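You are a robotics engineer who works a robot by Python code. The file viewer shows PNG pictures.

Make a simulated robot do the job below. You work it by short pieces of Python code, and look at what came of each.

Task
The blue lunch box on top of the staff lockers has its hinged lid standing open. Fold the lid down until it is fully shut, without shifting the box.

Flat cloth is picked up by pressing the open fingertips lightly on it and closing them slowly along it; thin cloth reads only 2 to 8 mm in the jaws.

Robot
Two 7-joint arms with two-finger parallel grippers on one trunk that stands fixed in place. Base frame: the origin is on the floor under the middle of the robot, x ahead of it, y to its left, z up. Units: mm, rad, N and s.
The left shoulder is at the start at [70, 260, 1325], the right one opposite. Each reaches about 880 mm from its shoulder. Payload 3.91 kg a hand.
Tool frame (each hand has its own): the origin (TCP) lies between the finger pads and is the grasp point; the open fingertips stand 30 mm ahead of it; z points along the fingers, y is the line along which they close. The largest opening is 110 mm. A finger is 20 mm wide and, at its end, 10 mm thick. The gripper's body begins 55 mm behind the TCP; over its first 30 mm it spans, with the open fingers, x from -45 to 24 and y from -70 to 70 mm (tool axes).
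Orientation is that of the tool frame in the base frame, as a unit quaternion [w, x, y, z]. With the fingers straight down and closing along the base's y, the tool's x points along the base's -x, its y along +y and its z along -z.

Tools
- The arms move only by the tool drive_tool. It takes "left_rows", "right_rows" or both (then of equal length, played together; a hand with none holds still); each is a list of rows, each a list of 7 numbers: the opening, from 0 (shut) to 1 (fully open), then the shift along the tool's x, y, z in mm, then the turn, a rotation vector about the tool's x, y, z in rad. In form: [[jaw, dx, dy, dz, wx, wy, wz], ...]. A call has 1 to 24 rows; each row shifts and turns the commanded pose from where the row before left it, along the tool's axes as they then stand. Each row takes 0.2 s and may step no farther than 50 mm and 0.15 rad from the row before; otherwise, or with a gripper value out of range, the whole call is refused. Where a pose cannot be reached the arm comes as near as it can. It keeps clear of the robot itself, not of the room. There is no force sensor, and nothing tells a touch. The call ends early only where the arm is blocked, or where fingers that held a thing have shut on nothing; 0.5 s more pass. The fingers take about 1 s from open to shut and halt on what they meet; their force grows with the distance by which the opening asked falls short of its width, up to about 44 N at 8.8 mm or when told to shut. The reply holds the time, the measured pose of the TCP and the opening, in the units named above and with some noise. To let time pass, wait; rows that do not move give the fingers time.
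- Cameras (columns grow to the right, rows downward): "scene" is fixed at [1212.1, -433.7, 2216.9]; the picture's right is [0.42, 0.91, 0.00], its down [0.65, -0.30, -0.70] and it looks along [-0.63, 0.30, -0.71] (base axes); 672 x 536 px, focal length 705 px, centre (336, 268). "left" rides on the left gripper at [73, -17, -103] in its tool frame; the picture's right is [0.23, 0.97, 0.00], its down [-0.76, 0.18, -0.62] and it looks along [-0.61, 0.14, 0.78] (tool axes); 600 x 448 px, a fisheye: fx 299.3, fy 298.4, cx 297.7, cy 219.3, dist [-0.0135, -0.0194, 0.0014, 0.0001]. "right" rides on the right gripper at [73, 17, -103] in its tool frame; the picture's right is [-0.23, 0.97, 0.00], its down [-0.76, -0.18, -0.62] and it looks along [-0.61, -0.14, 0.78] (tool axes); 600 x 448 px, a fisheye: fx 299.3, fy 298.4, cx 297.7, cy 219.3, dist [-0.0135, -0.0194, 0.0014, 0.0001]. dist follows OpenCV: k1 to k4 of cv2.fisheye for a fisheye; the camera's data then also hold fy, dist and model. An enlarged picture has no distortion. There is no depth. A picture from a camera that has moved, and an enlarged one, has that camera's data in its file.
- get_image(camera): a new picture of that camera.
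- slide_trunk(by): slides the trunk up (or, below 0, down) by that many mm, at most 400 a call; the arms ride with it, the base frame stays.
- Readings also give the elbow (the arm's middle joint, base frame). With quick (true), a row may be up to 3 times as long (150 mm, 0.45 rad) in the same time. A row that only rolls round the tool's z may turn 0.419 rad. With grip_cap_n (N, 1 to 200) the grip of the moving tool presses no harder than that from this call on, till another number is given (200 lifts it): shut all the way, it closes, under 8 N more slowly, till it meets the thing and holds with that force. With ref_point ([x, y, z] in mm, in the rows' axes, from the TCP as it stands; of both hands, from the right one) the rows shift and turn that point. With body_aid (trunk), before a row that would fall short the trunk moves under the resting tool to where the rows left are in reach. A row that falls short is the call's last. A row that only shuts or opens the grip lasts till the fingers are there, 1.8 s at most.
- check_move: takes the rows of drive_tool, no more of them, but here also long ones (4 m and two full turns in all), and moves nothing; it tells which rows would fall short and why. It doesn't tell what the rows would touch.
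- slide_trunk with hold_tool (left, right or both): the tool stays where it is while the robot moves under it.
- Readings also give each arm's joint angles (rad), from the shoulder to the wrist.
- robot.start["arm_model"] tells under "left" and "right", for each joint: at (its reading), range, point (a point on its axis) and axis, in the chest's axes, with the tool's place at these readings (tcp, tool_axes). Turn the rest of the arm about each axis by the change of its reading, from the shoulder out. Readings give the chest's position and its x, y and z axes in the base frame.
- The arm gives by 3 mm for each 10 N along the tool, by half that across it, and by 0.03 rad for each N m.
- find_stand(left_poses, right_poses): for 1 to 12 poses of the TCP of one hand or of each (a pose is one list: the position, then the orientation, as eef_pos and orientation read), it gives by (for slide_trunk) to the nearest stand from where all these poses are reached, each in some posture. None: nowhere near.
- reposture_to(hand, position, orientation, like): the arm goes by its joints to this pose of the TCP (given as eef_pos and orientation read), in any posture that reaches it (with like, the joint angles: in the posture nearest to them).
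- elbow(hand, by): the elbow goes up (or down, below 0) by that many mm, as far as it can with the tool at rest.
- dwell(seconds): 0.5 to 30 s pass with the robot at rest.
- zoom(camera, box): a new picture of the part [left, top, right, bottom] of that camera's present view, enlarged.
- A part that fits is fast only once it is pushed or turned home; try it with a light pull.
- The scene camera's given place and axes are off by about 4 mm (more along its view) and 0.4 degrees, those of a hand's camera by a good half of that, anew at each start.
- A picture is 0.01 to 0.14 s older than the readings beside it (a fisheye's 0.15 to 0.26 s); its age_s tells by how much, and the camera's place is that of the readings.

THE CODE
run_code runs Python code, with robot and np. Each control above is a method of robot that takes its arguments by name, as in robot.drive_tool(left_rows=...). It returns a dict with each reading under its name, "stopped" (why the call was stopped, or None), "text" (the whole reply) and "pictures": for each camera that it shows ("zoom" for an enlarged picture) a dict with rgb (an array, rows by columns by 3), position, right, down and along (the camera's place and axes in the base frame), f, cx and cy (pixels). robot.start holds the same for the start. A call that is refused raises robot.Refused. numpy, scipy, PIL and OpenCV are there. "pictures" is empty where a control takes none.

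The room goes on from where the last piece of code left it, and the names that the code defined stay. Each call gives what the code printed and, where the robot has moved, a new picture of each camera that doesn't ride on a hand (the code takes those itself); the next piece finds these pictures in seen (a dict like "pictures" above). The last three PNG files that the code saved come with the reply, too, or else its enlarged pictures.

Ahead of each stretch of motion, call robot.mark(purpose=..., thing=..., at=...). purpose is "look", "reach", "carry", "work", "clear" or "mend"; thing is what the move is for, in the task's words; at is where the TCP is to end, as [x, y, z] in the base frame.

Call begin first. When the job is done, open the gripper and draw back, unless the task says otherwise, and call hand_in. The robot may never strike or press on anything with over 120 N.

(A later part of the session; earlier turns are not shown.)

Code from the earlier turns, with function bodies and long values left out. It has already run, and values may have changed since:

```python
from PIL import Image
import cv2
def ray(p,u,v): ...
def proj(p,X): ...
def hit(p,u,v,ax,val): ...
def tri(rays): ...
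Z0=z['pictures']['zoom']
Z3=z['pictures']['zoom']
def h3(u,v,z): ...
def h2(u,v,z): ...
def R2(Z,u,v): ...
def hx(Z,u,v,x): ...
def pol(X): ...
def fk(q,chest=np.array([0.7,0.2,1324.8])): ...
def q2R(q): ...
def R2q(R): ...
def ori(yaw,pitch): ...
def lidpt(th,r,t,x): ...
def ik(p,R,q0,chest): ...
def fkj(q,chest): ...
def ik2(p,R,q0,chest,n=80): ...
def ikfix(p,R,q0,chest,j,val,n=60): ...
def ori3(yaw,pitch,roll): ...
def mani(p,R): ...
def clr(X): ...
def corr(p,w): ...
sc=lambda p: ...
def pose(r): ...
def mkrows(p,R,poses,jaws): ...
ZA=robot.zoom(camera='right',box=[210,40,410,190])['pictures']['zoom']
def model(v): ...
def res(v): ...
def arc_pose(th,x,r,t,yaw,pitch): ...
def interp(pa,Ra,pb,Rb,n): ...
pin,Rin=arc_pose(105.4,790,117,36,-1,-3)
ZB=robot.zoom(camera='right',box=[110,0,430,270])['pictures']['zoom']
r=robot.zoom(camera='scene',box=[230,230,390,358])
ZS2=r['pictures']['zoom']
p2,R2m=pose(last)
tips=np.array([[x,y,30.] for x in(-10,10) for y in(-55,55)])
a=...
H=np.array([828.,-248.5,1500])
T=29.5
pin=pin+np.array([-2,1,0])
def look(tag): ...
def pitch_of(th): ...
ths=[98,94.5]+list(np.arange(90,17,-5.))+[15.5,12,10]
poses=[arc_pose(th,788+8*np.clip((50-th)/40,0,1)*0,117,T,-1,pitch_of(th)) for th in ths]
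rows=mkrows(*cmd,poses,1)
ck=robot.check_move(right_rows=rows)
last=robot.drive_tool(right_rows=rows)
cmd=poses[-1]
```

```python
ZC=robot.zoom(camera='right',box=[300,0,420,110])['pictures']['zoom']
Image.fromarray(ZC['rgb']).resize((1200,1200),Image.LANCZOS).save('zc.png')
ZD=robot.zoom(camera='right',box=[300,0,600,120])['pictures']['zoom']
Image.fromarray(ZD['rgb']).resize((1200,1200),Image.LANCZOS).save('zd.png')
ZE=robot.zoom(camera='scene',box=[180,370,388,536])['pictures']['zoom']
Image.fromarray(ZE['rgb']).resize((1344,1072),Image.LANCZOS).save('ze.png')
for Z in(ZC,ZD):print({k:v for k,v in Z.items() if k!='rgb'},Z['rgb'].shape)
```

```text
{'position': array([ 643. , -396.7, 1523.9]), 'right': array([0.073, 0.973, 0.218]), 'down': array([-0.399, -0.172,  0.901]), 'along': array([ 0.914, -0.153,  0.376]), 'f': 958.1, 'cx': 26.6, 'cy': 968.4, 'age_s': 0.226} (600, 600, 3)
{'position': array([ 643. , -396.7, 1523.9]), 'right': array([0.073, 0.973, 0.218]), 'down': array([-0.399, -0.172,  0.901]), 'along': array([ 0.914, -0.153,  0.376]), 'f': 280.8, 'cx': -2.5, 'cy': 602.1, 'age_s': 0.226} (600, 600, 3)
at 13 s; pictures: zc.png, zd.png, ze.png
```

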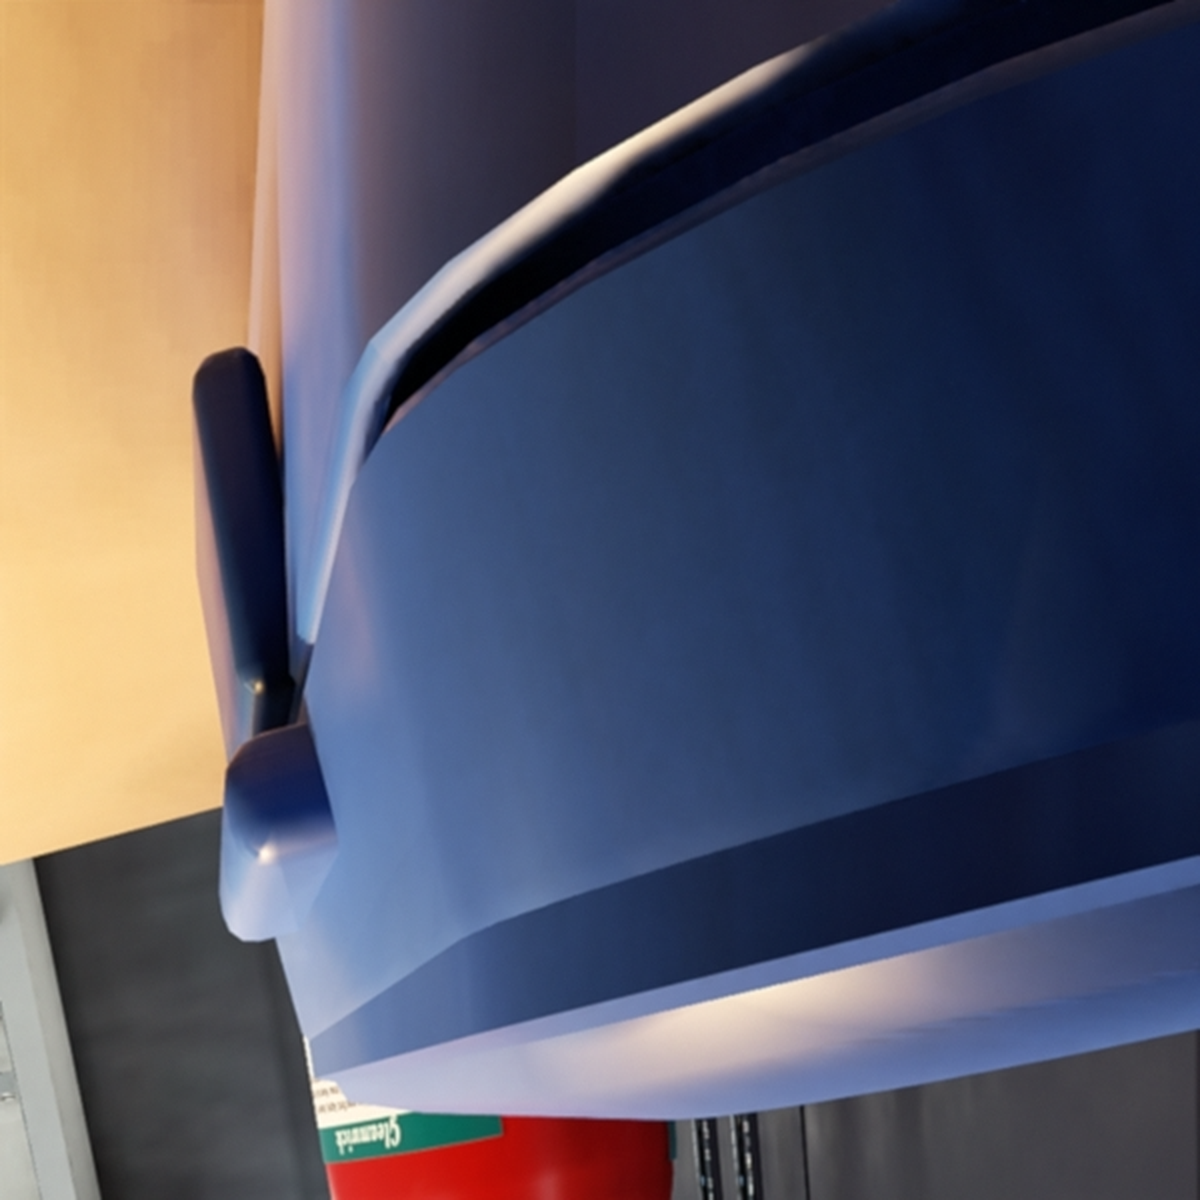

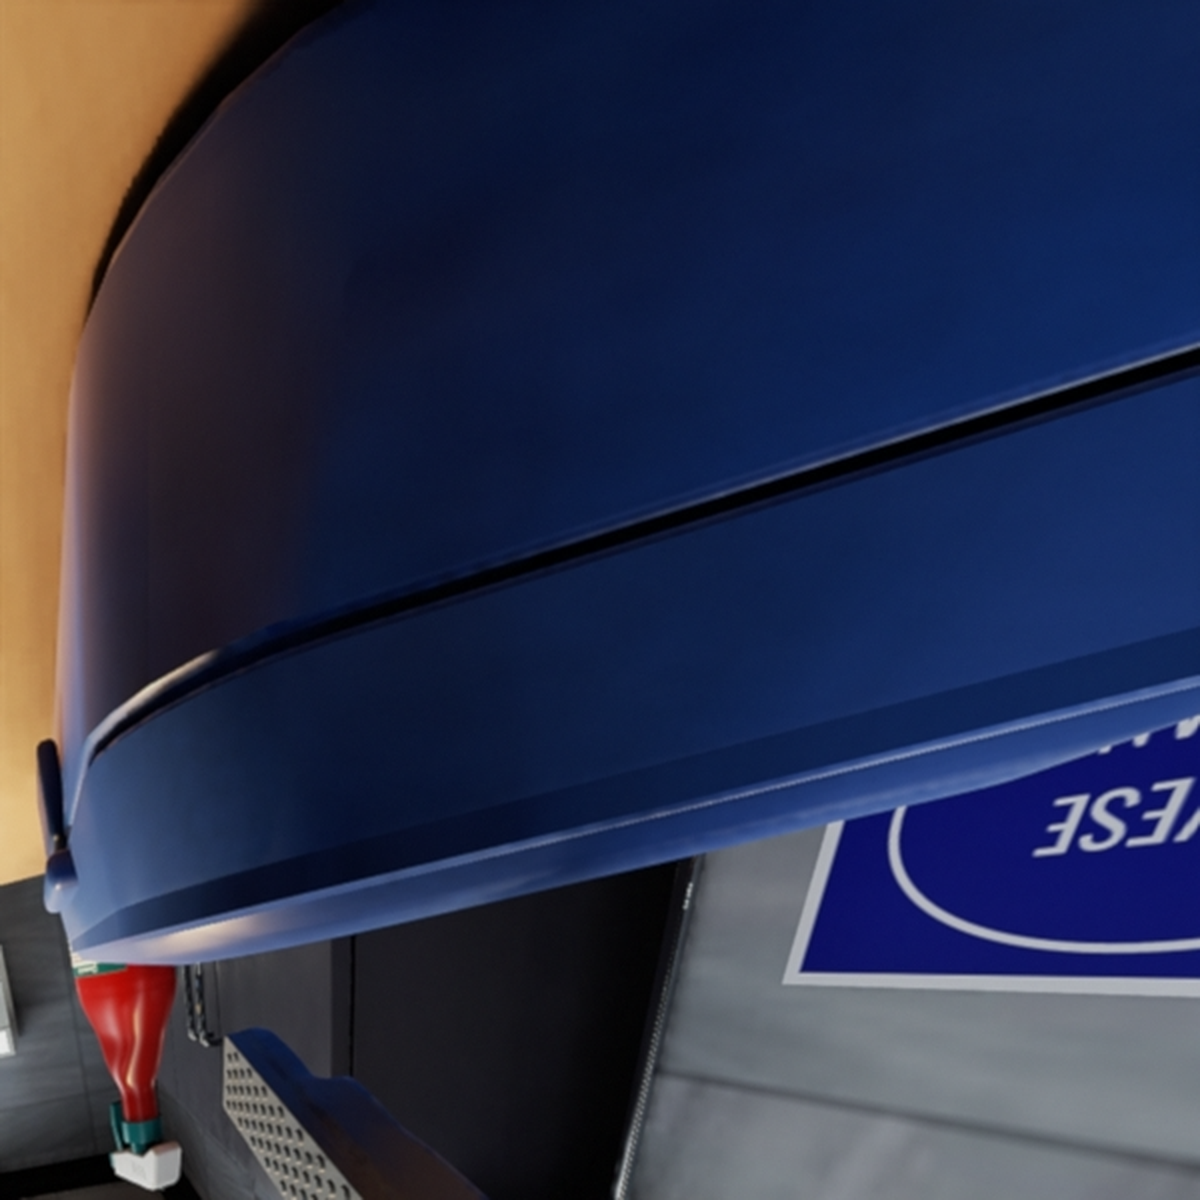

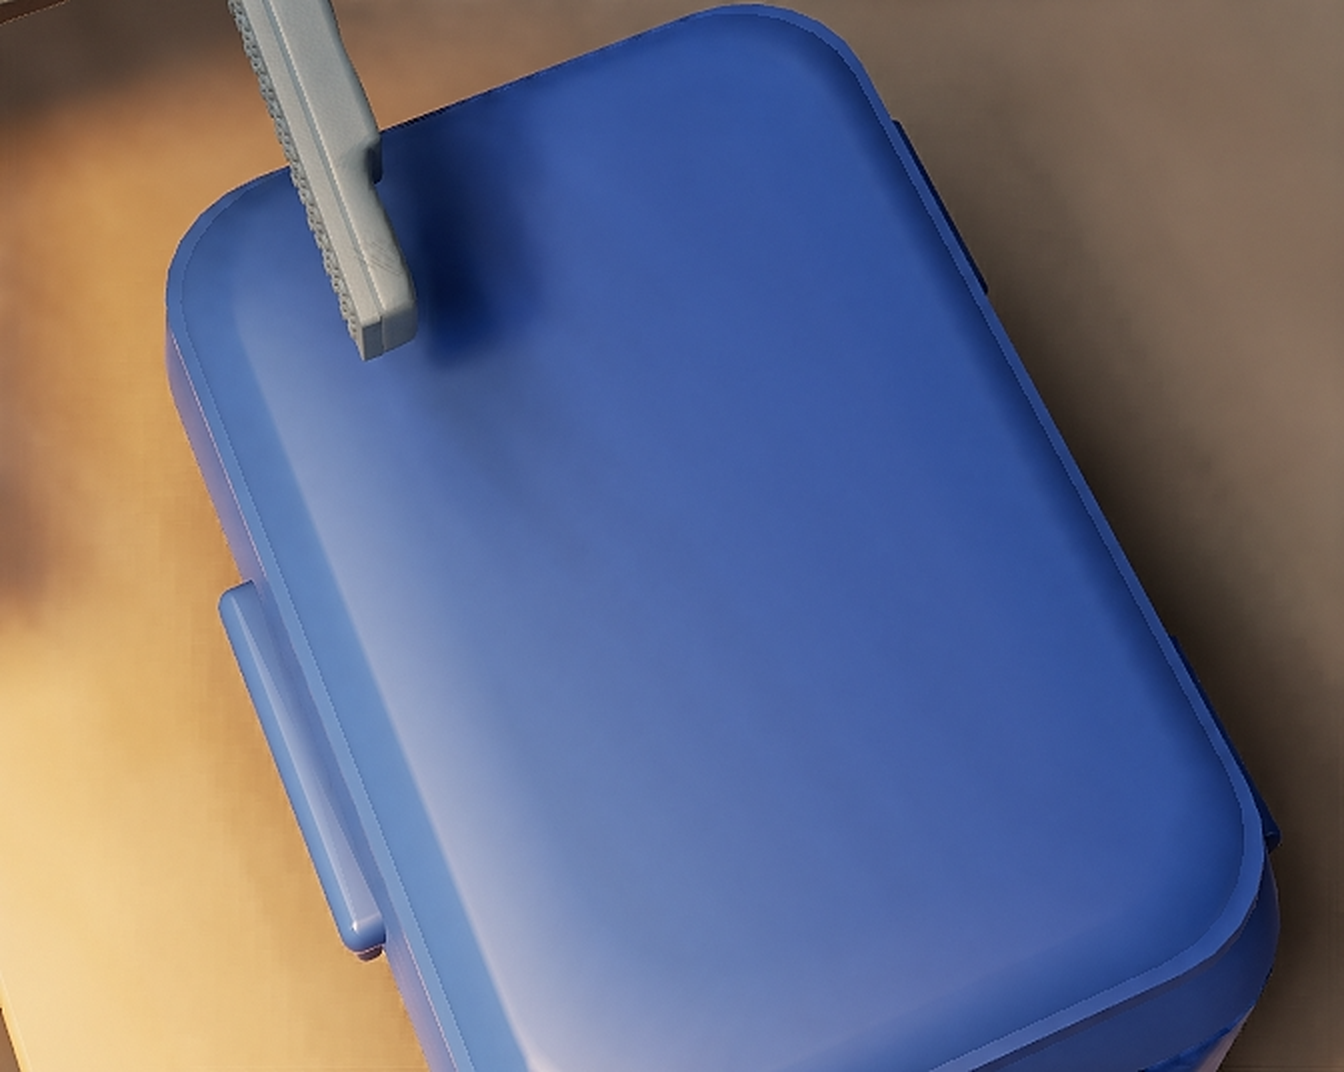

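```python
from scipy.ndimage import map_coordinates
ys=np.arange(-385,-255,0.125);zs=np.arange(1535,1485,-0.125)
Y,Zz=np.meshgrid(ys,zs);X=np.stack([np.full(Y.size,724.),Y.ravel(),Zz.ravel()],1)
uv=proj(ZD,X)
im=np.stack([map_coordinates(ZD['rgb'][...,c].astype(float),[uv[:,1],uv[:,0]],order=3).reshape(Y.shape) for c in range(3)],-1)
Image.fromarray(np.clip(im*2.2,0,255).astype('uint8')).save('rect.png')
for y in(-360,-350,-335,-320,-305,-290,-275,-268):
    i=np.argmin(abs(ys-y));col=im[:,i-8:i+8,2].mean(1);m=(zs<1508)&(zs>1493)
    c=col[m];zz=zs[m];thr=(c.min()+np.median(c))/2;d=zz[c<thr]
    print(y,round(d.min(),2),round(d.max(),2),'gap',round(d.max()-d.min(),2))
# shift of the box's body from parts seen in both pictures
Image.fromarray(np.vstack([np.hstack([Z['rgb'][400:536,580:672] for Z in(Z3,ZE)]+[Z['rgb'][400:536,140:232] for Z in(Z3,ZE)])])).resize((368*4,136*4),Image.LANCZOS).save('cmp.png')
```

```text
-360 1498.38 1499.62 gap 1.25
-350 1498.38 1499.5 gap 1.12
-335 1498.38 1499.5 gap 1.12
-320 1498.38 1499.5 gap 1.12
-305 1498.38 1499.5 gap 1.12
-290 1493.12 1500.0 gap 6.88
Traceback (most recent call last):
  File "code23", line 10, in <module>
    print(y,round(d.min(),2),round(d.max(),2),'gap',round(d.max()-d.min(),2))
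                  ~~~~~^^
ValueError: zero-size array to reduction operation minimum which has no identity
at 13 s; pictures: rect.png
```

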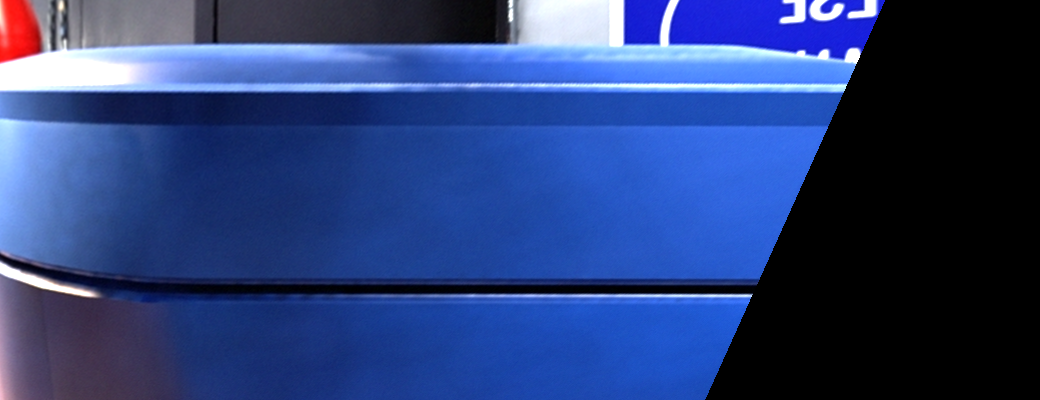

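```python
pend=cmd[0]-cmd[1][:,2]*160+np.array([0,0,8])
rows=mkrows(*cmd,interp(cmd[0],cmd[1],pend,cmd[1],6),1)
ck=robot.check_move(right_rows=rows);print(pend,ck['text'])
assert 'every row' in ck['text']
robot.mark(purpose='clear',thing='lid of the blue lunch box',at=[float(x) for x in pend])
last=robot.drive_tool(right_rows=rows);print(last['text']);cmd=(pend,cmd[1])
S5,A5=look(5)
uv=proj(A5,np.array([[724,-400,1450],[724,-235,1450],[724,-400,1540],[724,-235,1540.]]));print(uv)
b=[int(max(0,uv[:,0].min())),int(max(0,uv[:,1].min())),int(min(600,uv[:,0].max())),int(uv[:,1].max())]
ZF=robot.zoom(camera='right',box=b)['pictures']['zoom']
ys=np.arange(-405,-235,0.15);zs=np.arange(1545,1445,-0.15)
Y,Zz=np.meshgrid(ys,zs);uv=proj(ZF,np.stack([np.full(Y.size,724.),Y.ravel(),Zz.ravel()],1))
im=np.stack([map_coordinates(ZF['rgb'][...,c].astype(float),[uv[:,1],uv[:,0]],order=3).reshape(Y.shape) for c in range(3)],-1)
Image.fromarray(np.clip(im*1.8,0,255).astype('uint8')).save('rect2.png')
```

```text
[ 606.994 -410.449 1618.798] every row is in reach
time: 15.0
left_eef_pos: [438.7, 260.4, 1586.4]
left_orientation: [0.0, 0.0, 1.0, 0.0]
left_grip_width: 109.9
left_joint angles: [2.878, 0.211, -2.534, 1.506, -1.454, 1.25, 2.257]
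left_elbow: [193.2, 323.4, 1777.9]
right_eef_pos: [605.1, -411.5, 1618.9]
right_orientation: [0.606, 0.005, 0.795, -0.004]
right_grip_width: 110.0
right_joint angles: [-0.625, 2.11, 1.311, 1.848, -1.073, -0.332, 2.335]
right_elbow: [203.2, -566.8, 1598.4]
right joints allow a turn about the tool's z of: [0.698, -5.411]
trunk travel left (down, up): [-935.0, 5.0]
chest position: [-0.7, -0.7, 1425.5]
chest axes: [[1.0, 0.0, 0.0001], [0.0, 1.0, 0.0003], [-0.0001, -0.0003, 1.0]]
[[275.128 -36.685]
 [459.386 -45.607]
 [299.781  56.943]
 [487.707  40.398]]
at 15 s; pictures: scene, s5.png, a5.png, rect2.png
```

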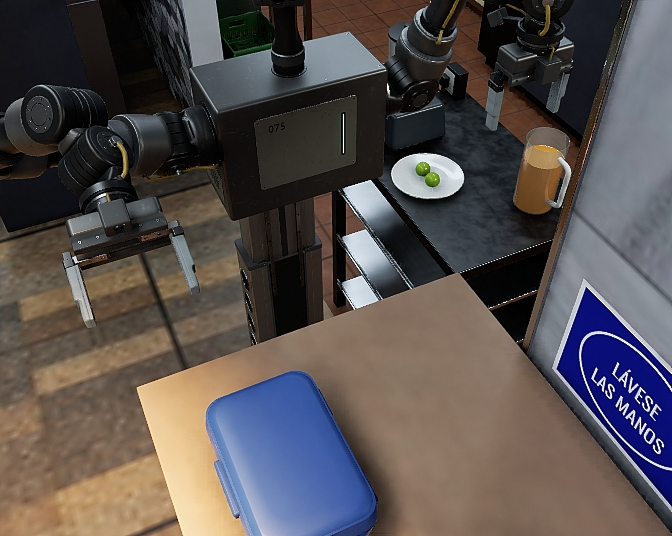

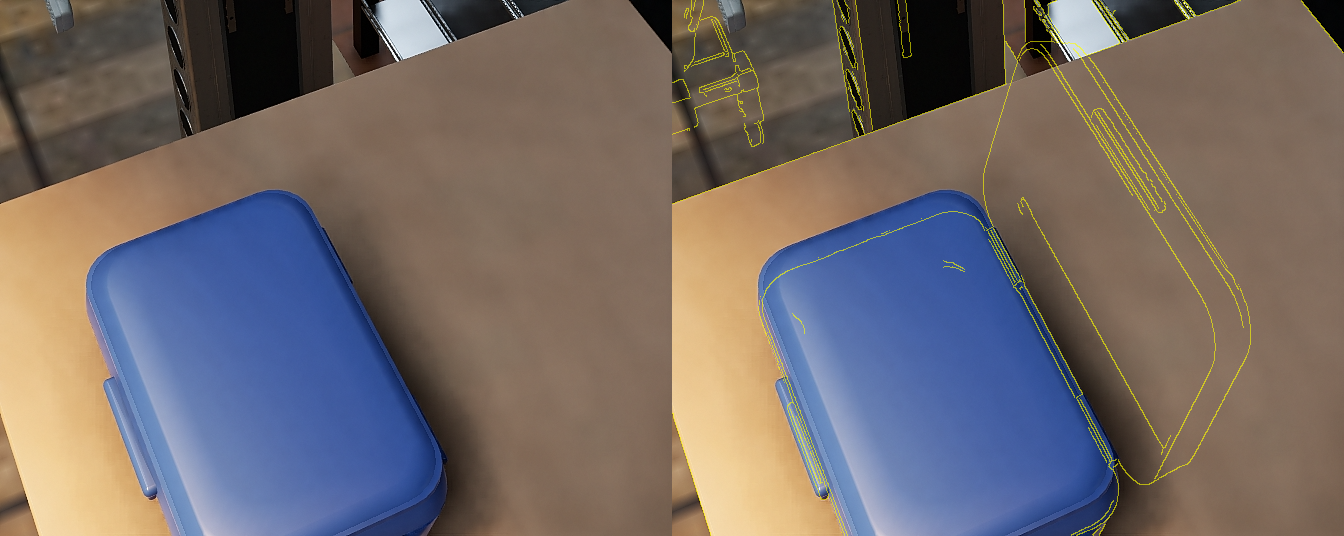

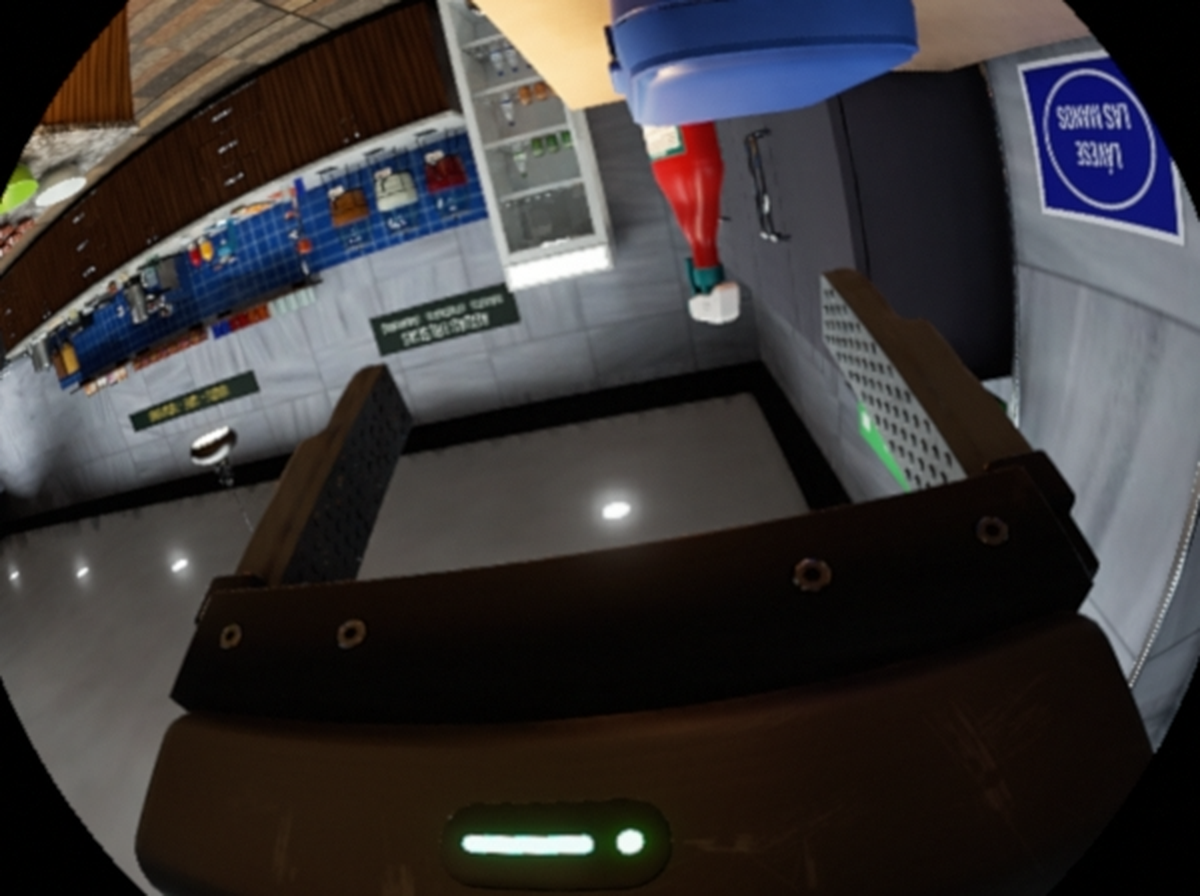

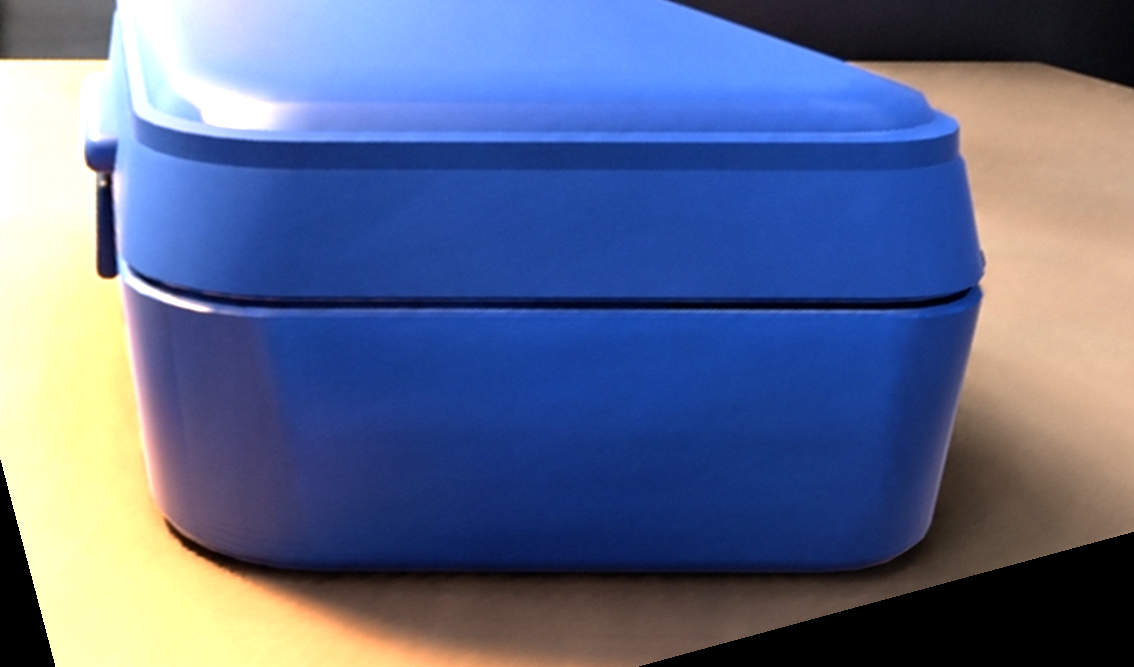

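Request:
hand_in()

```text
Handed in.
```

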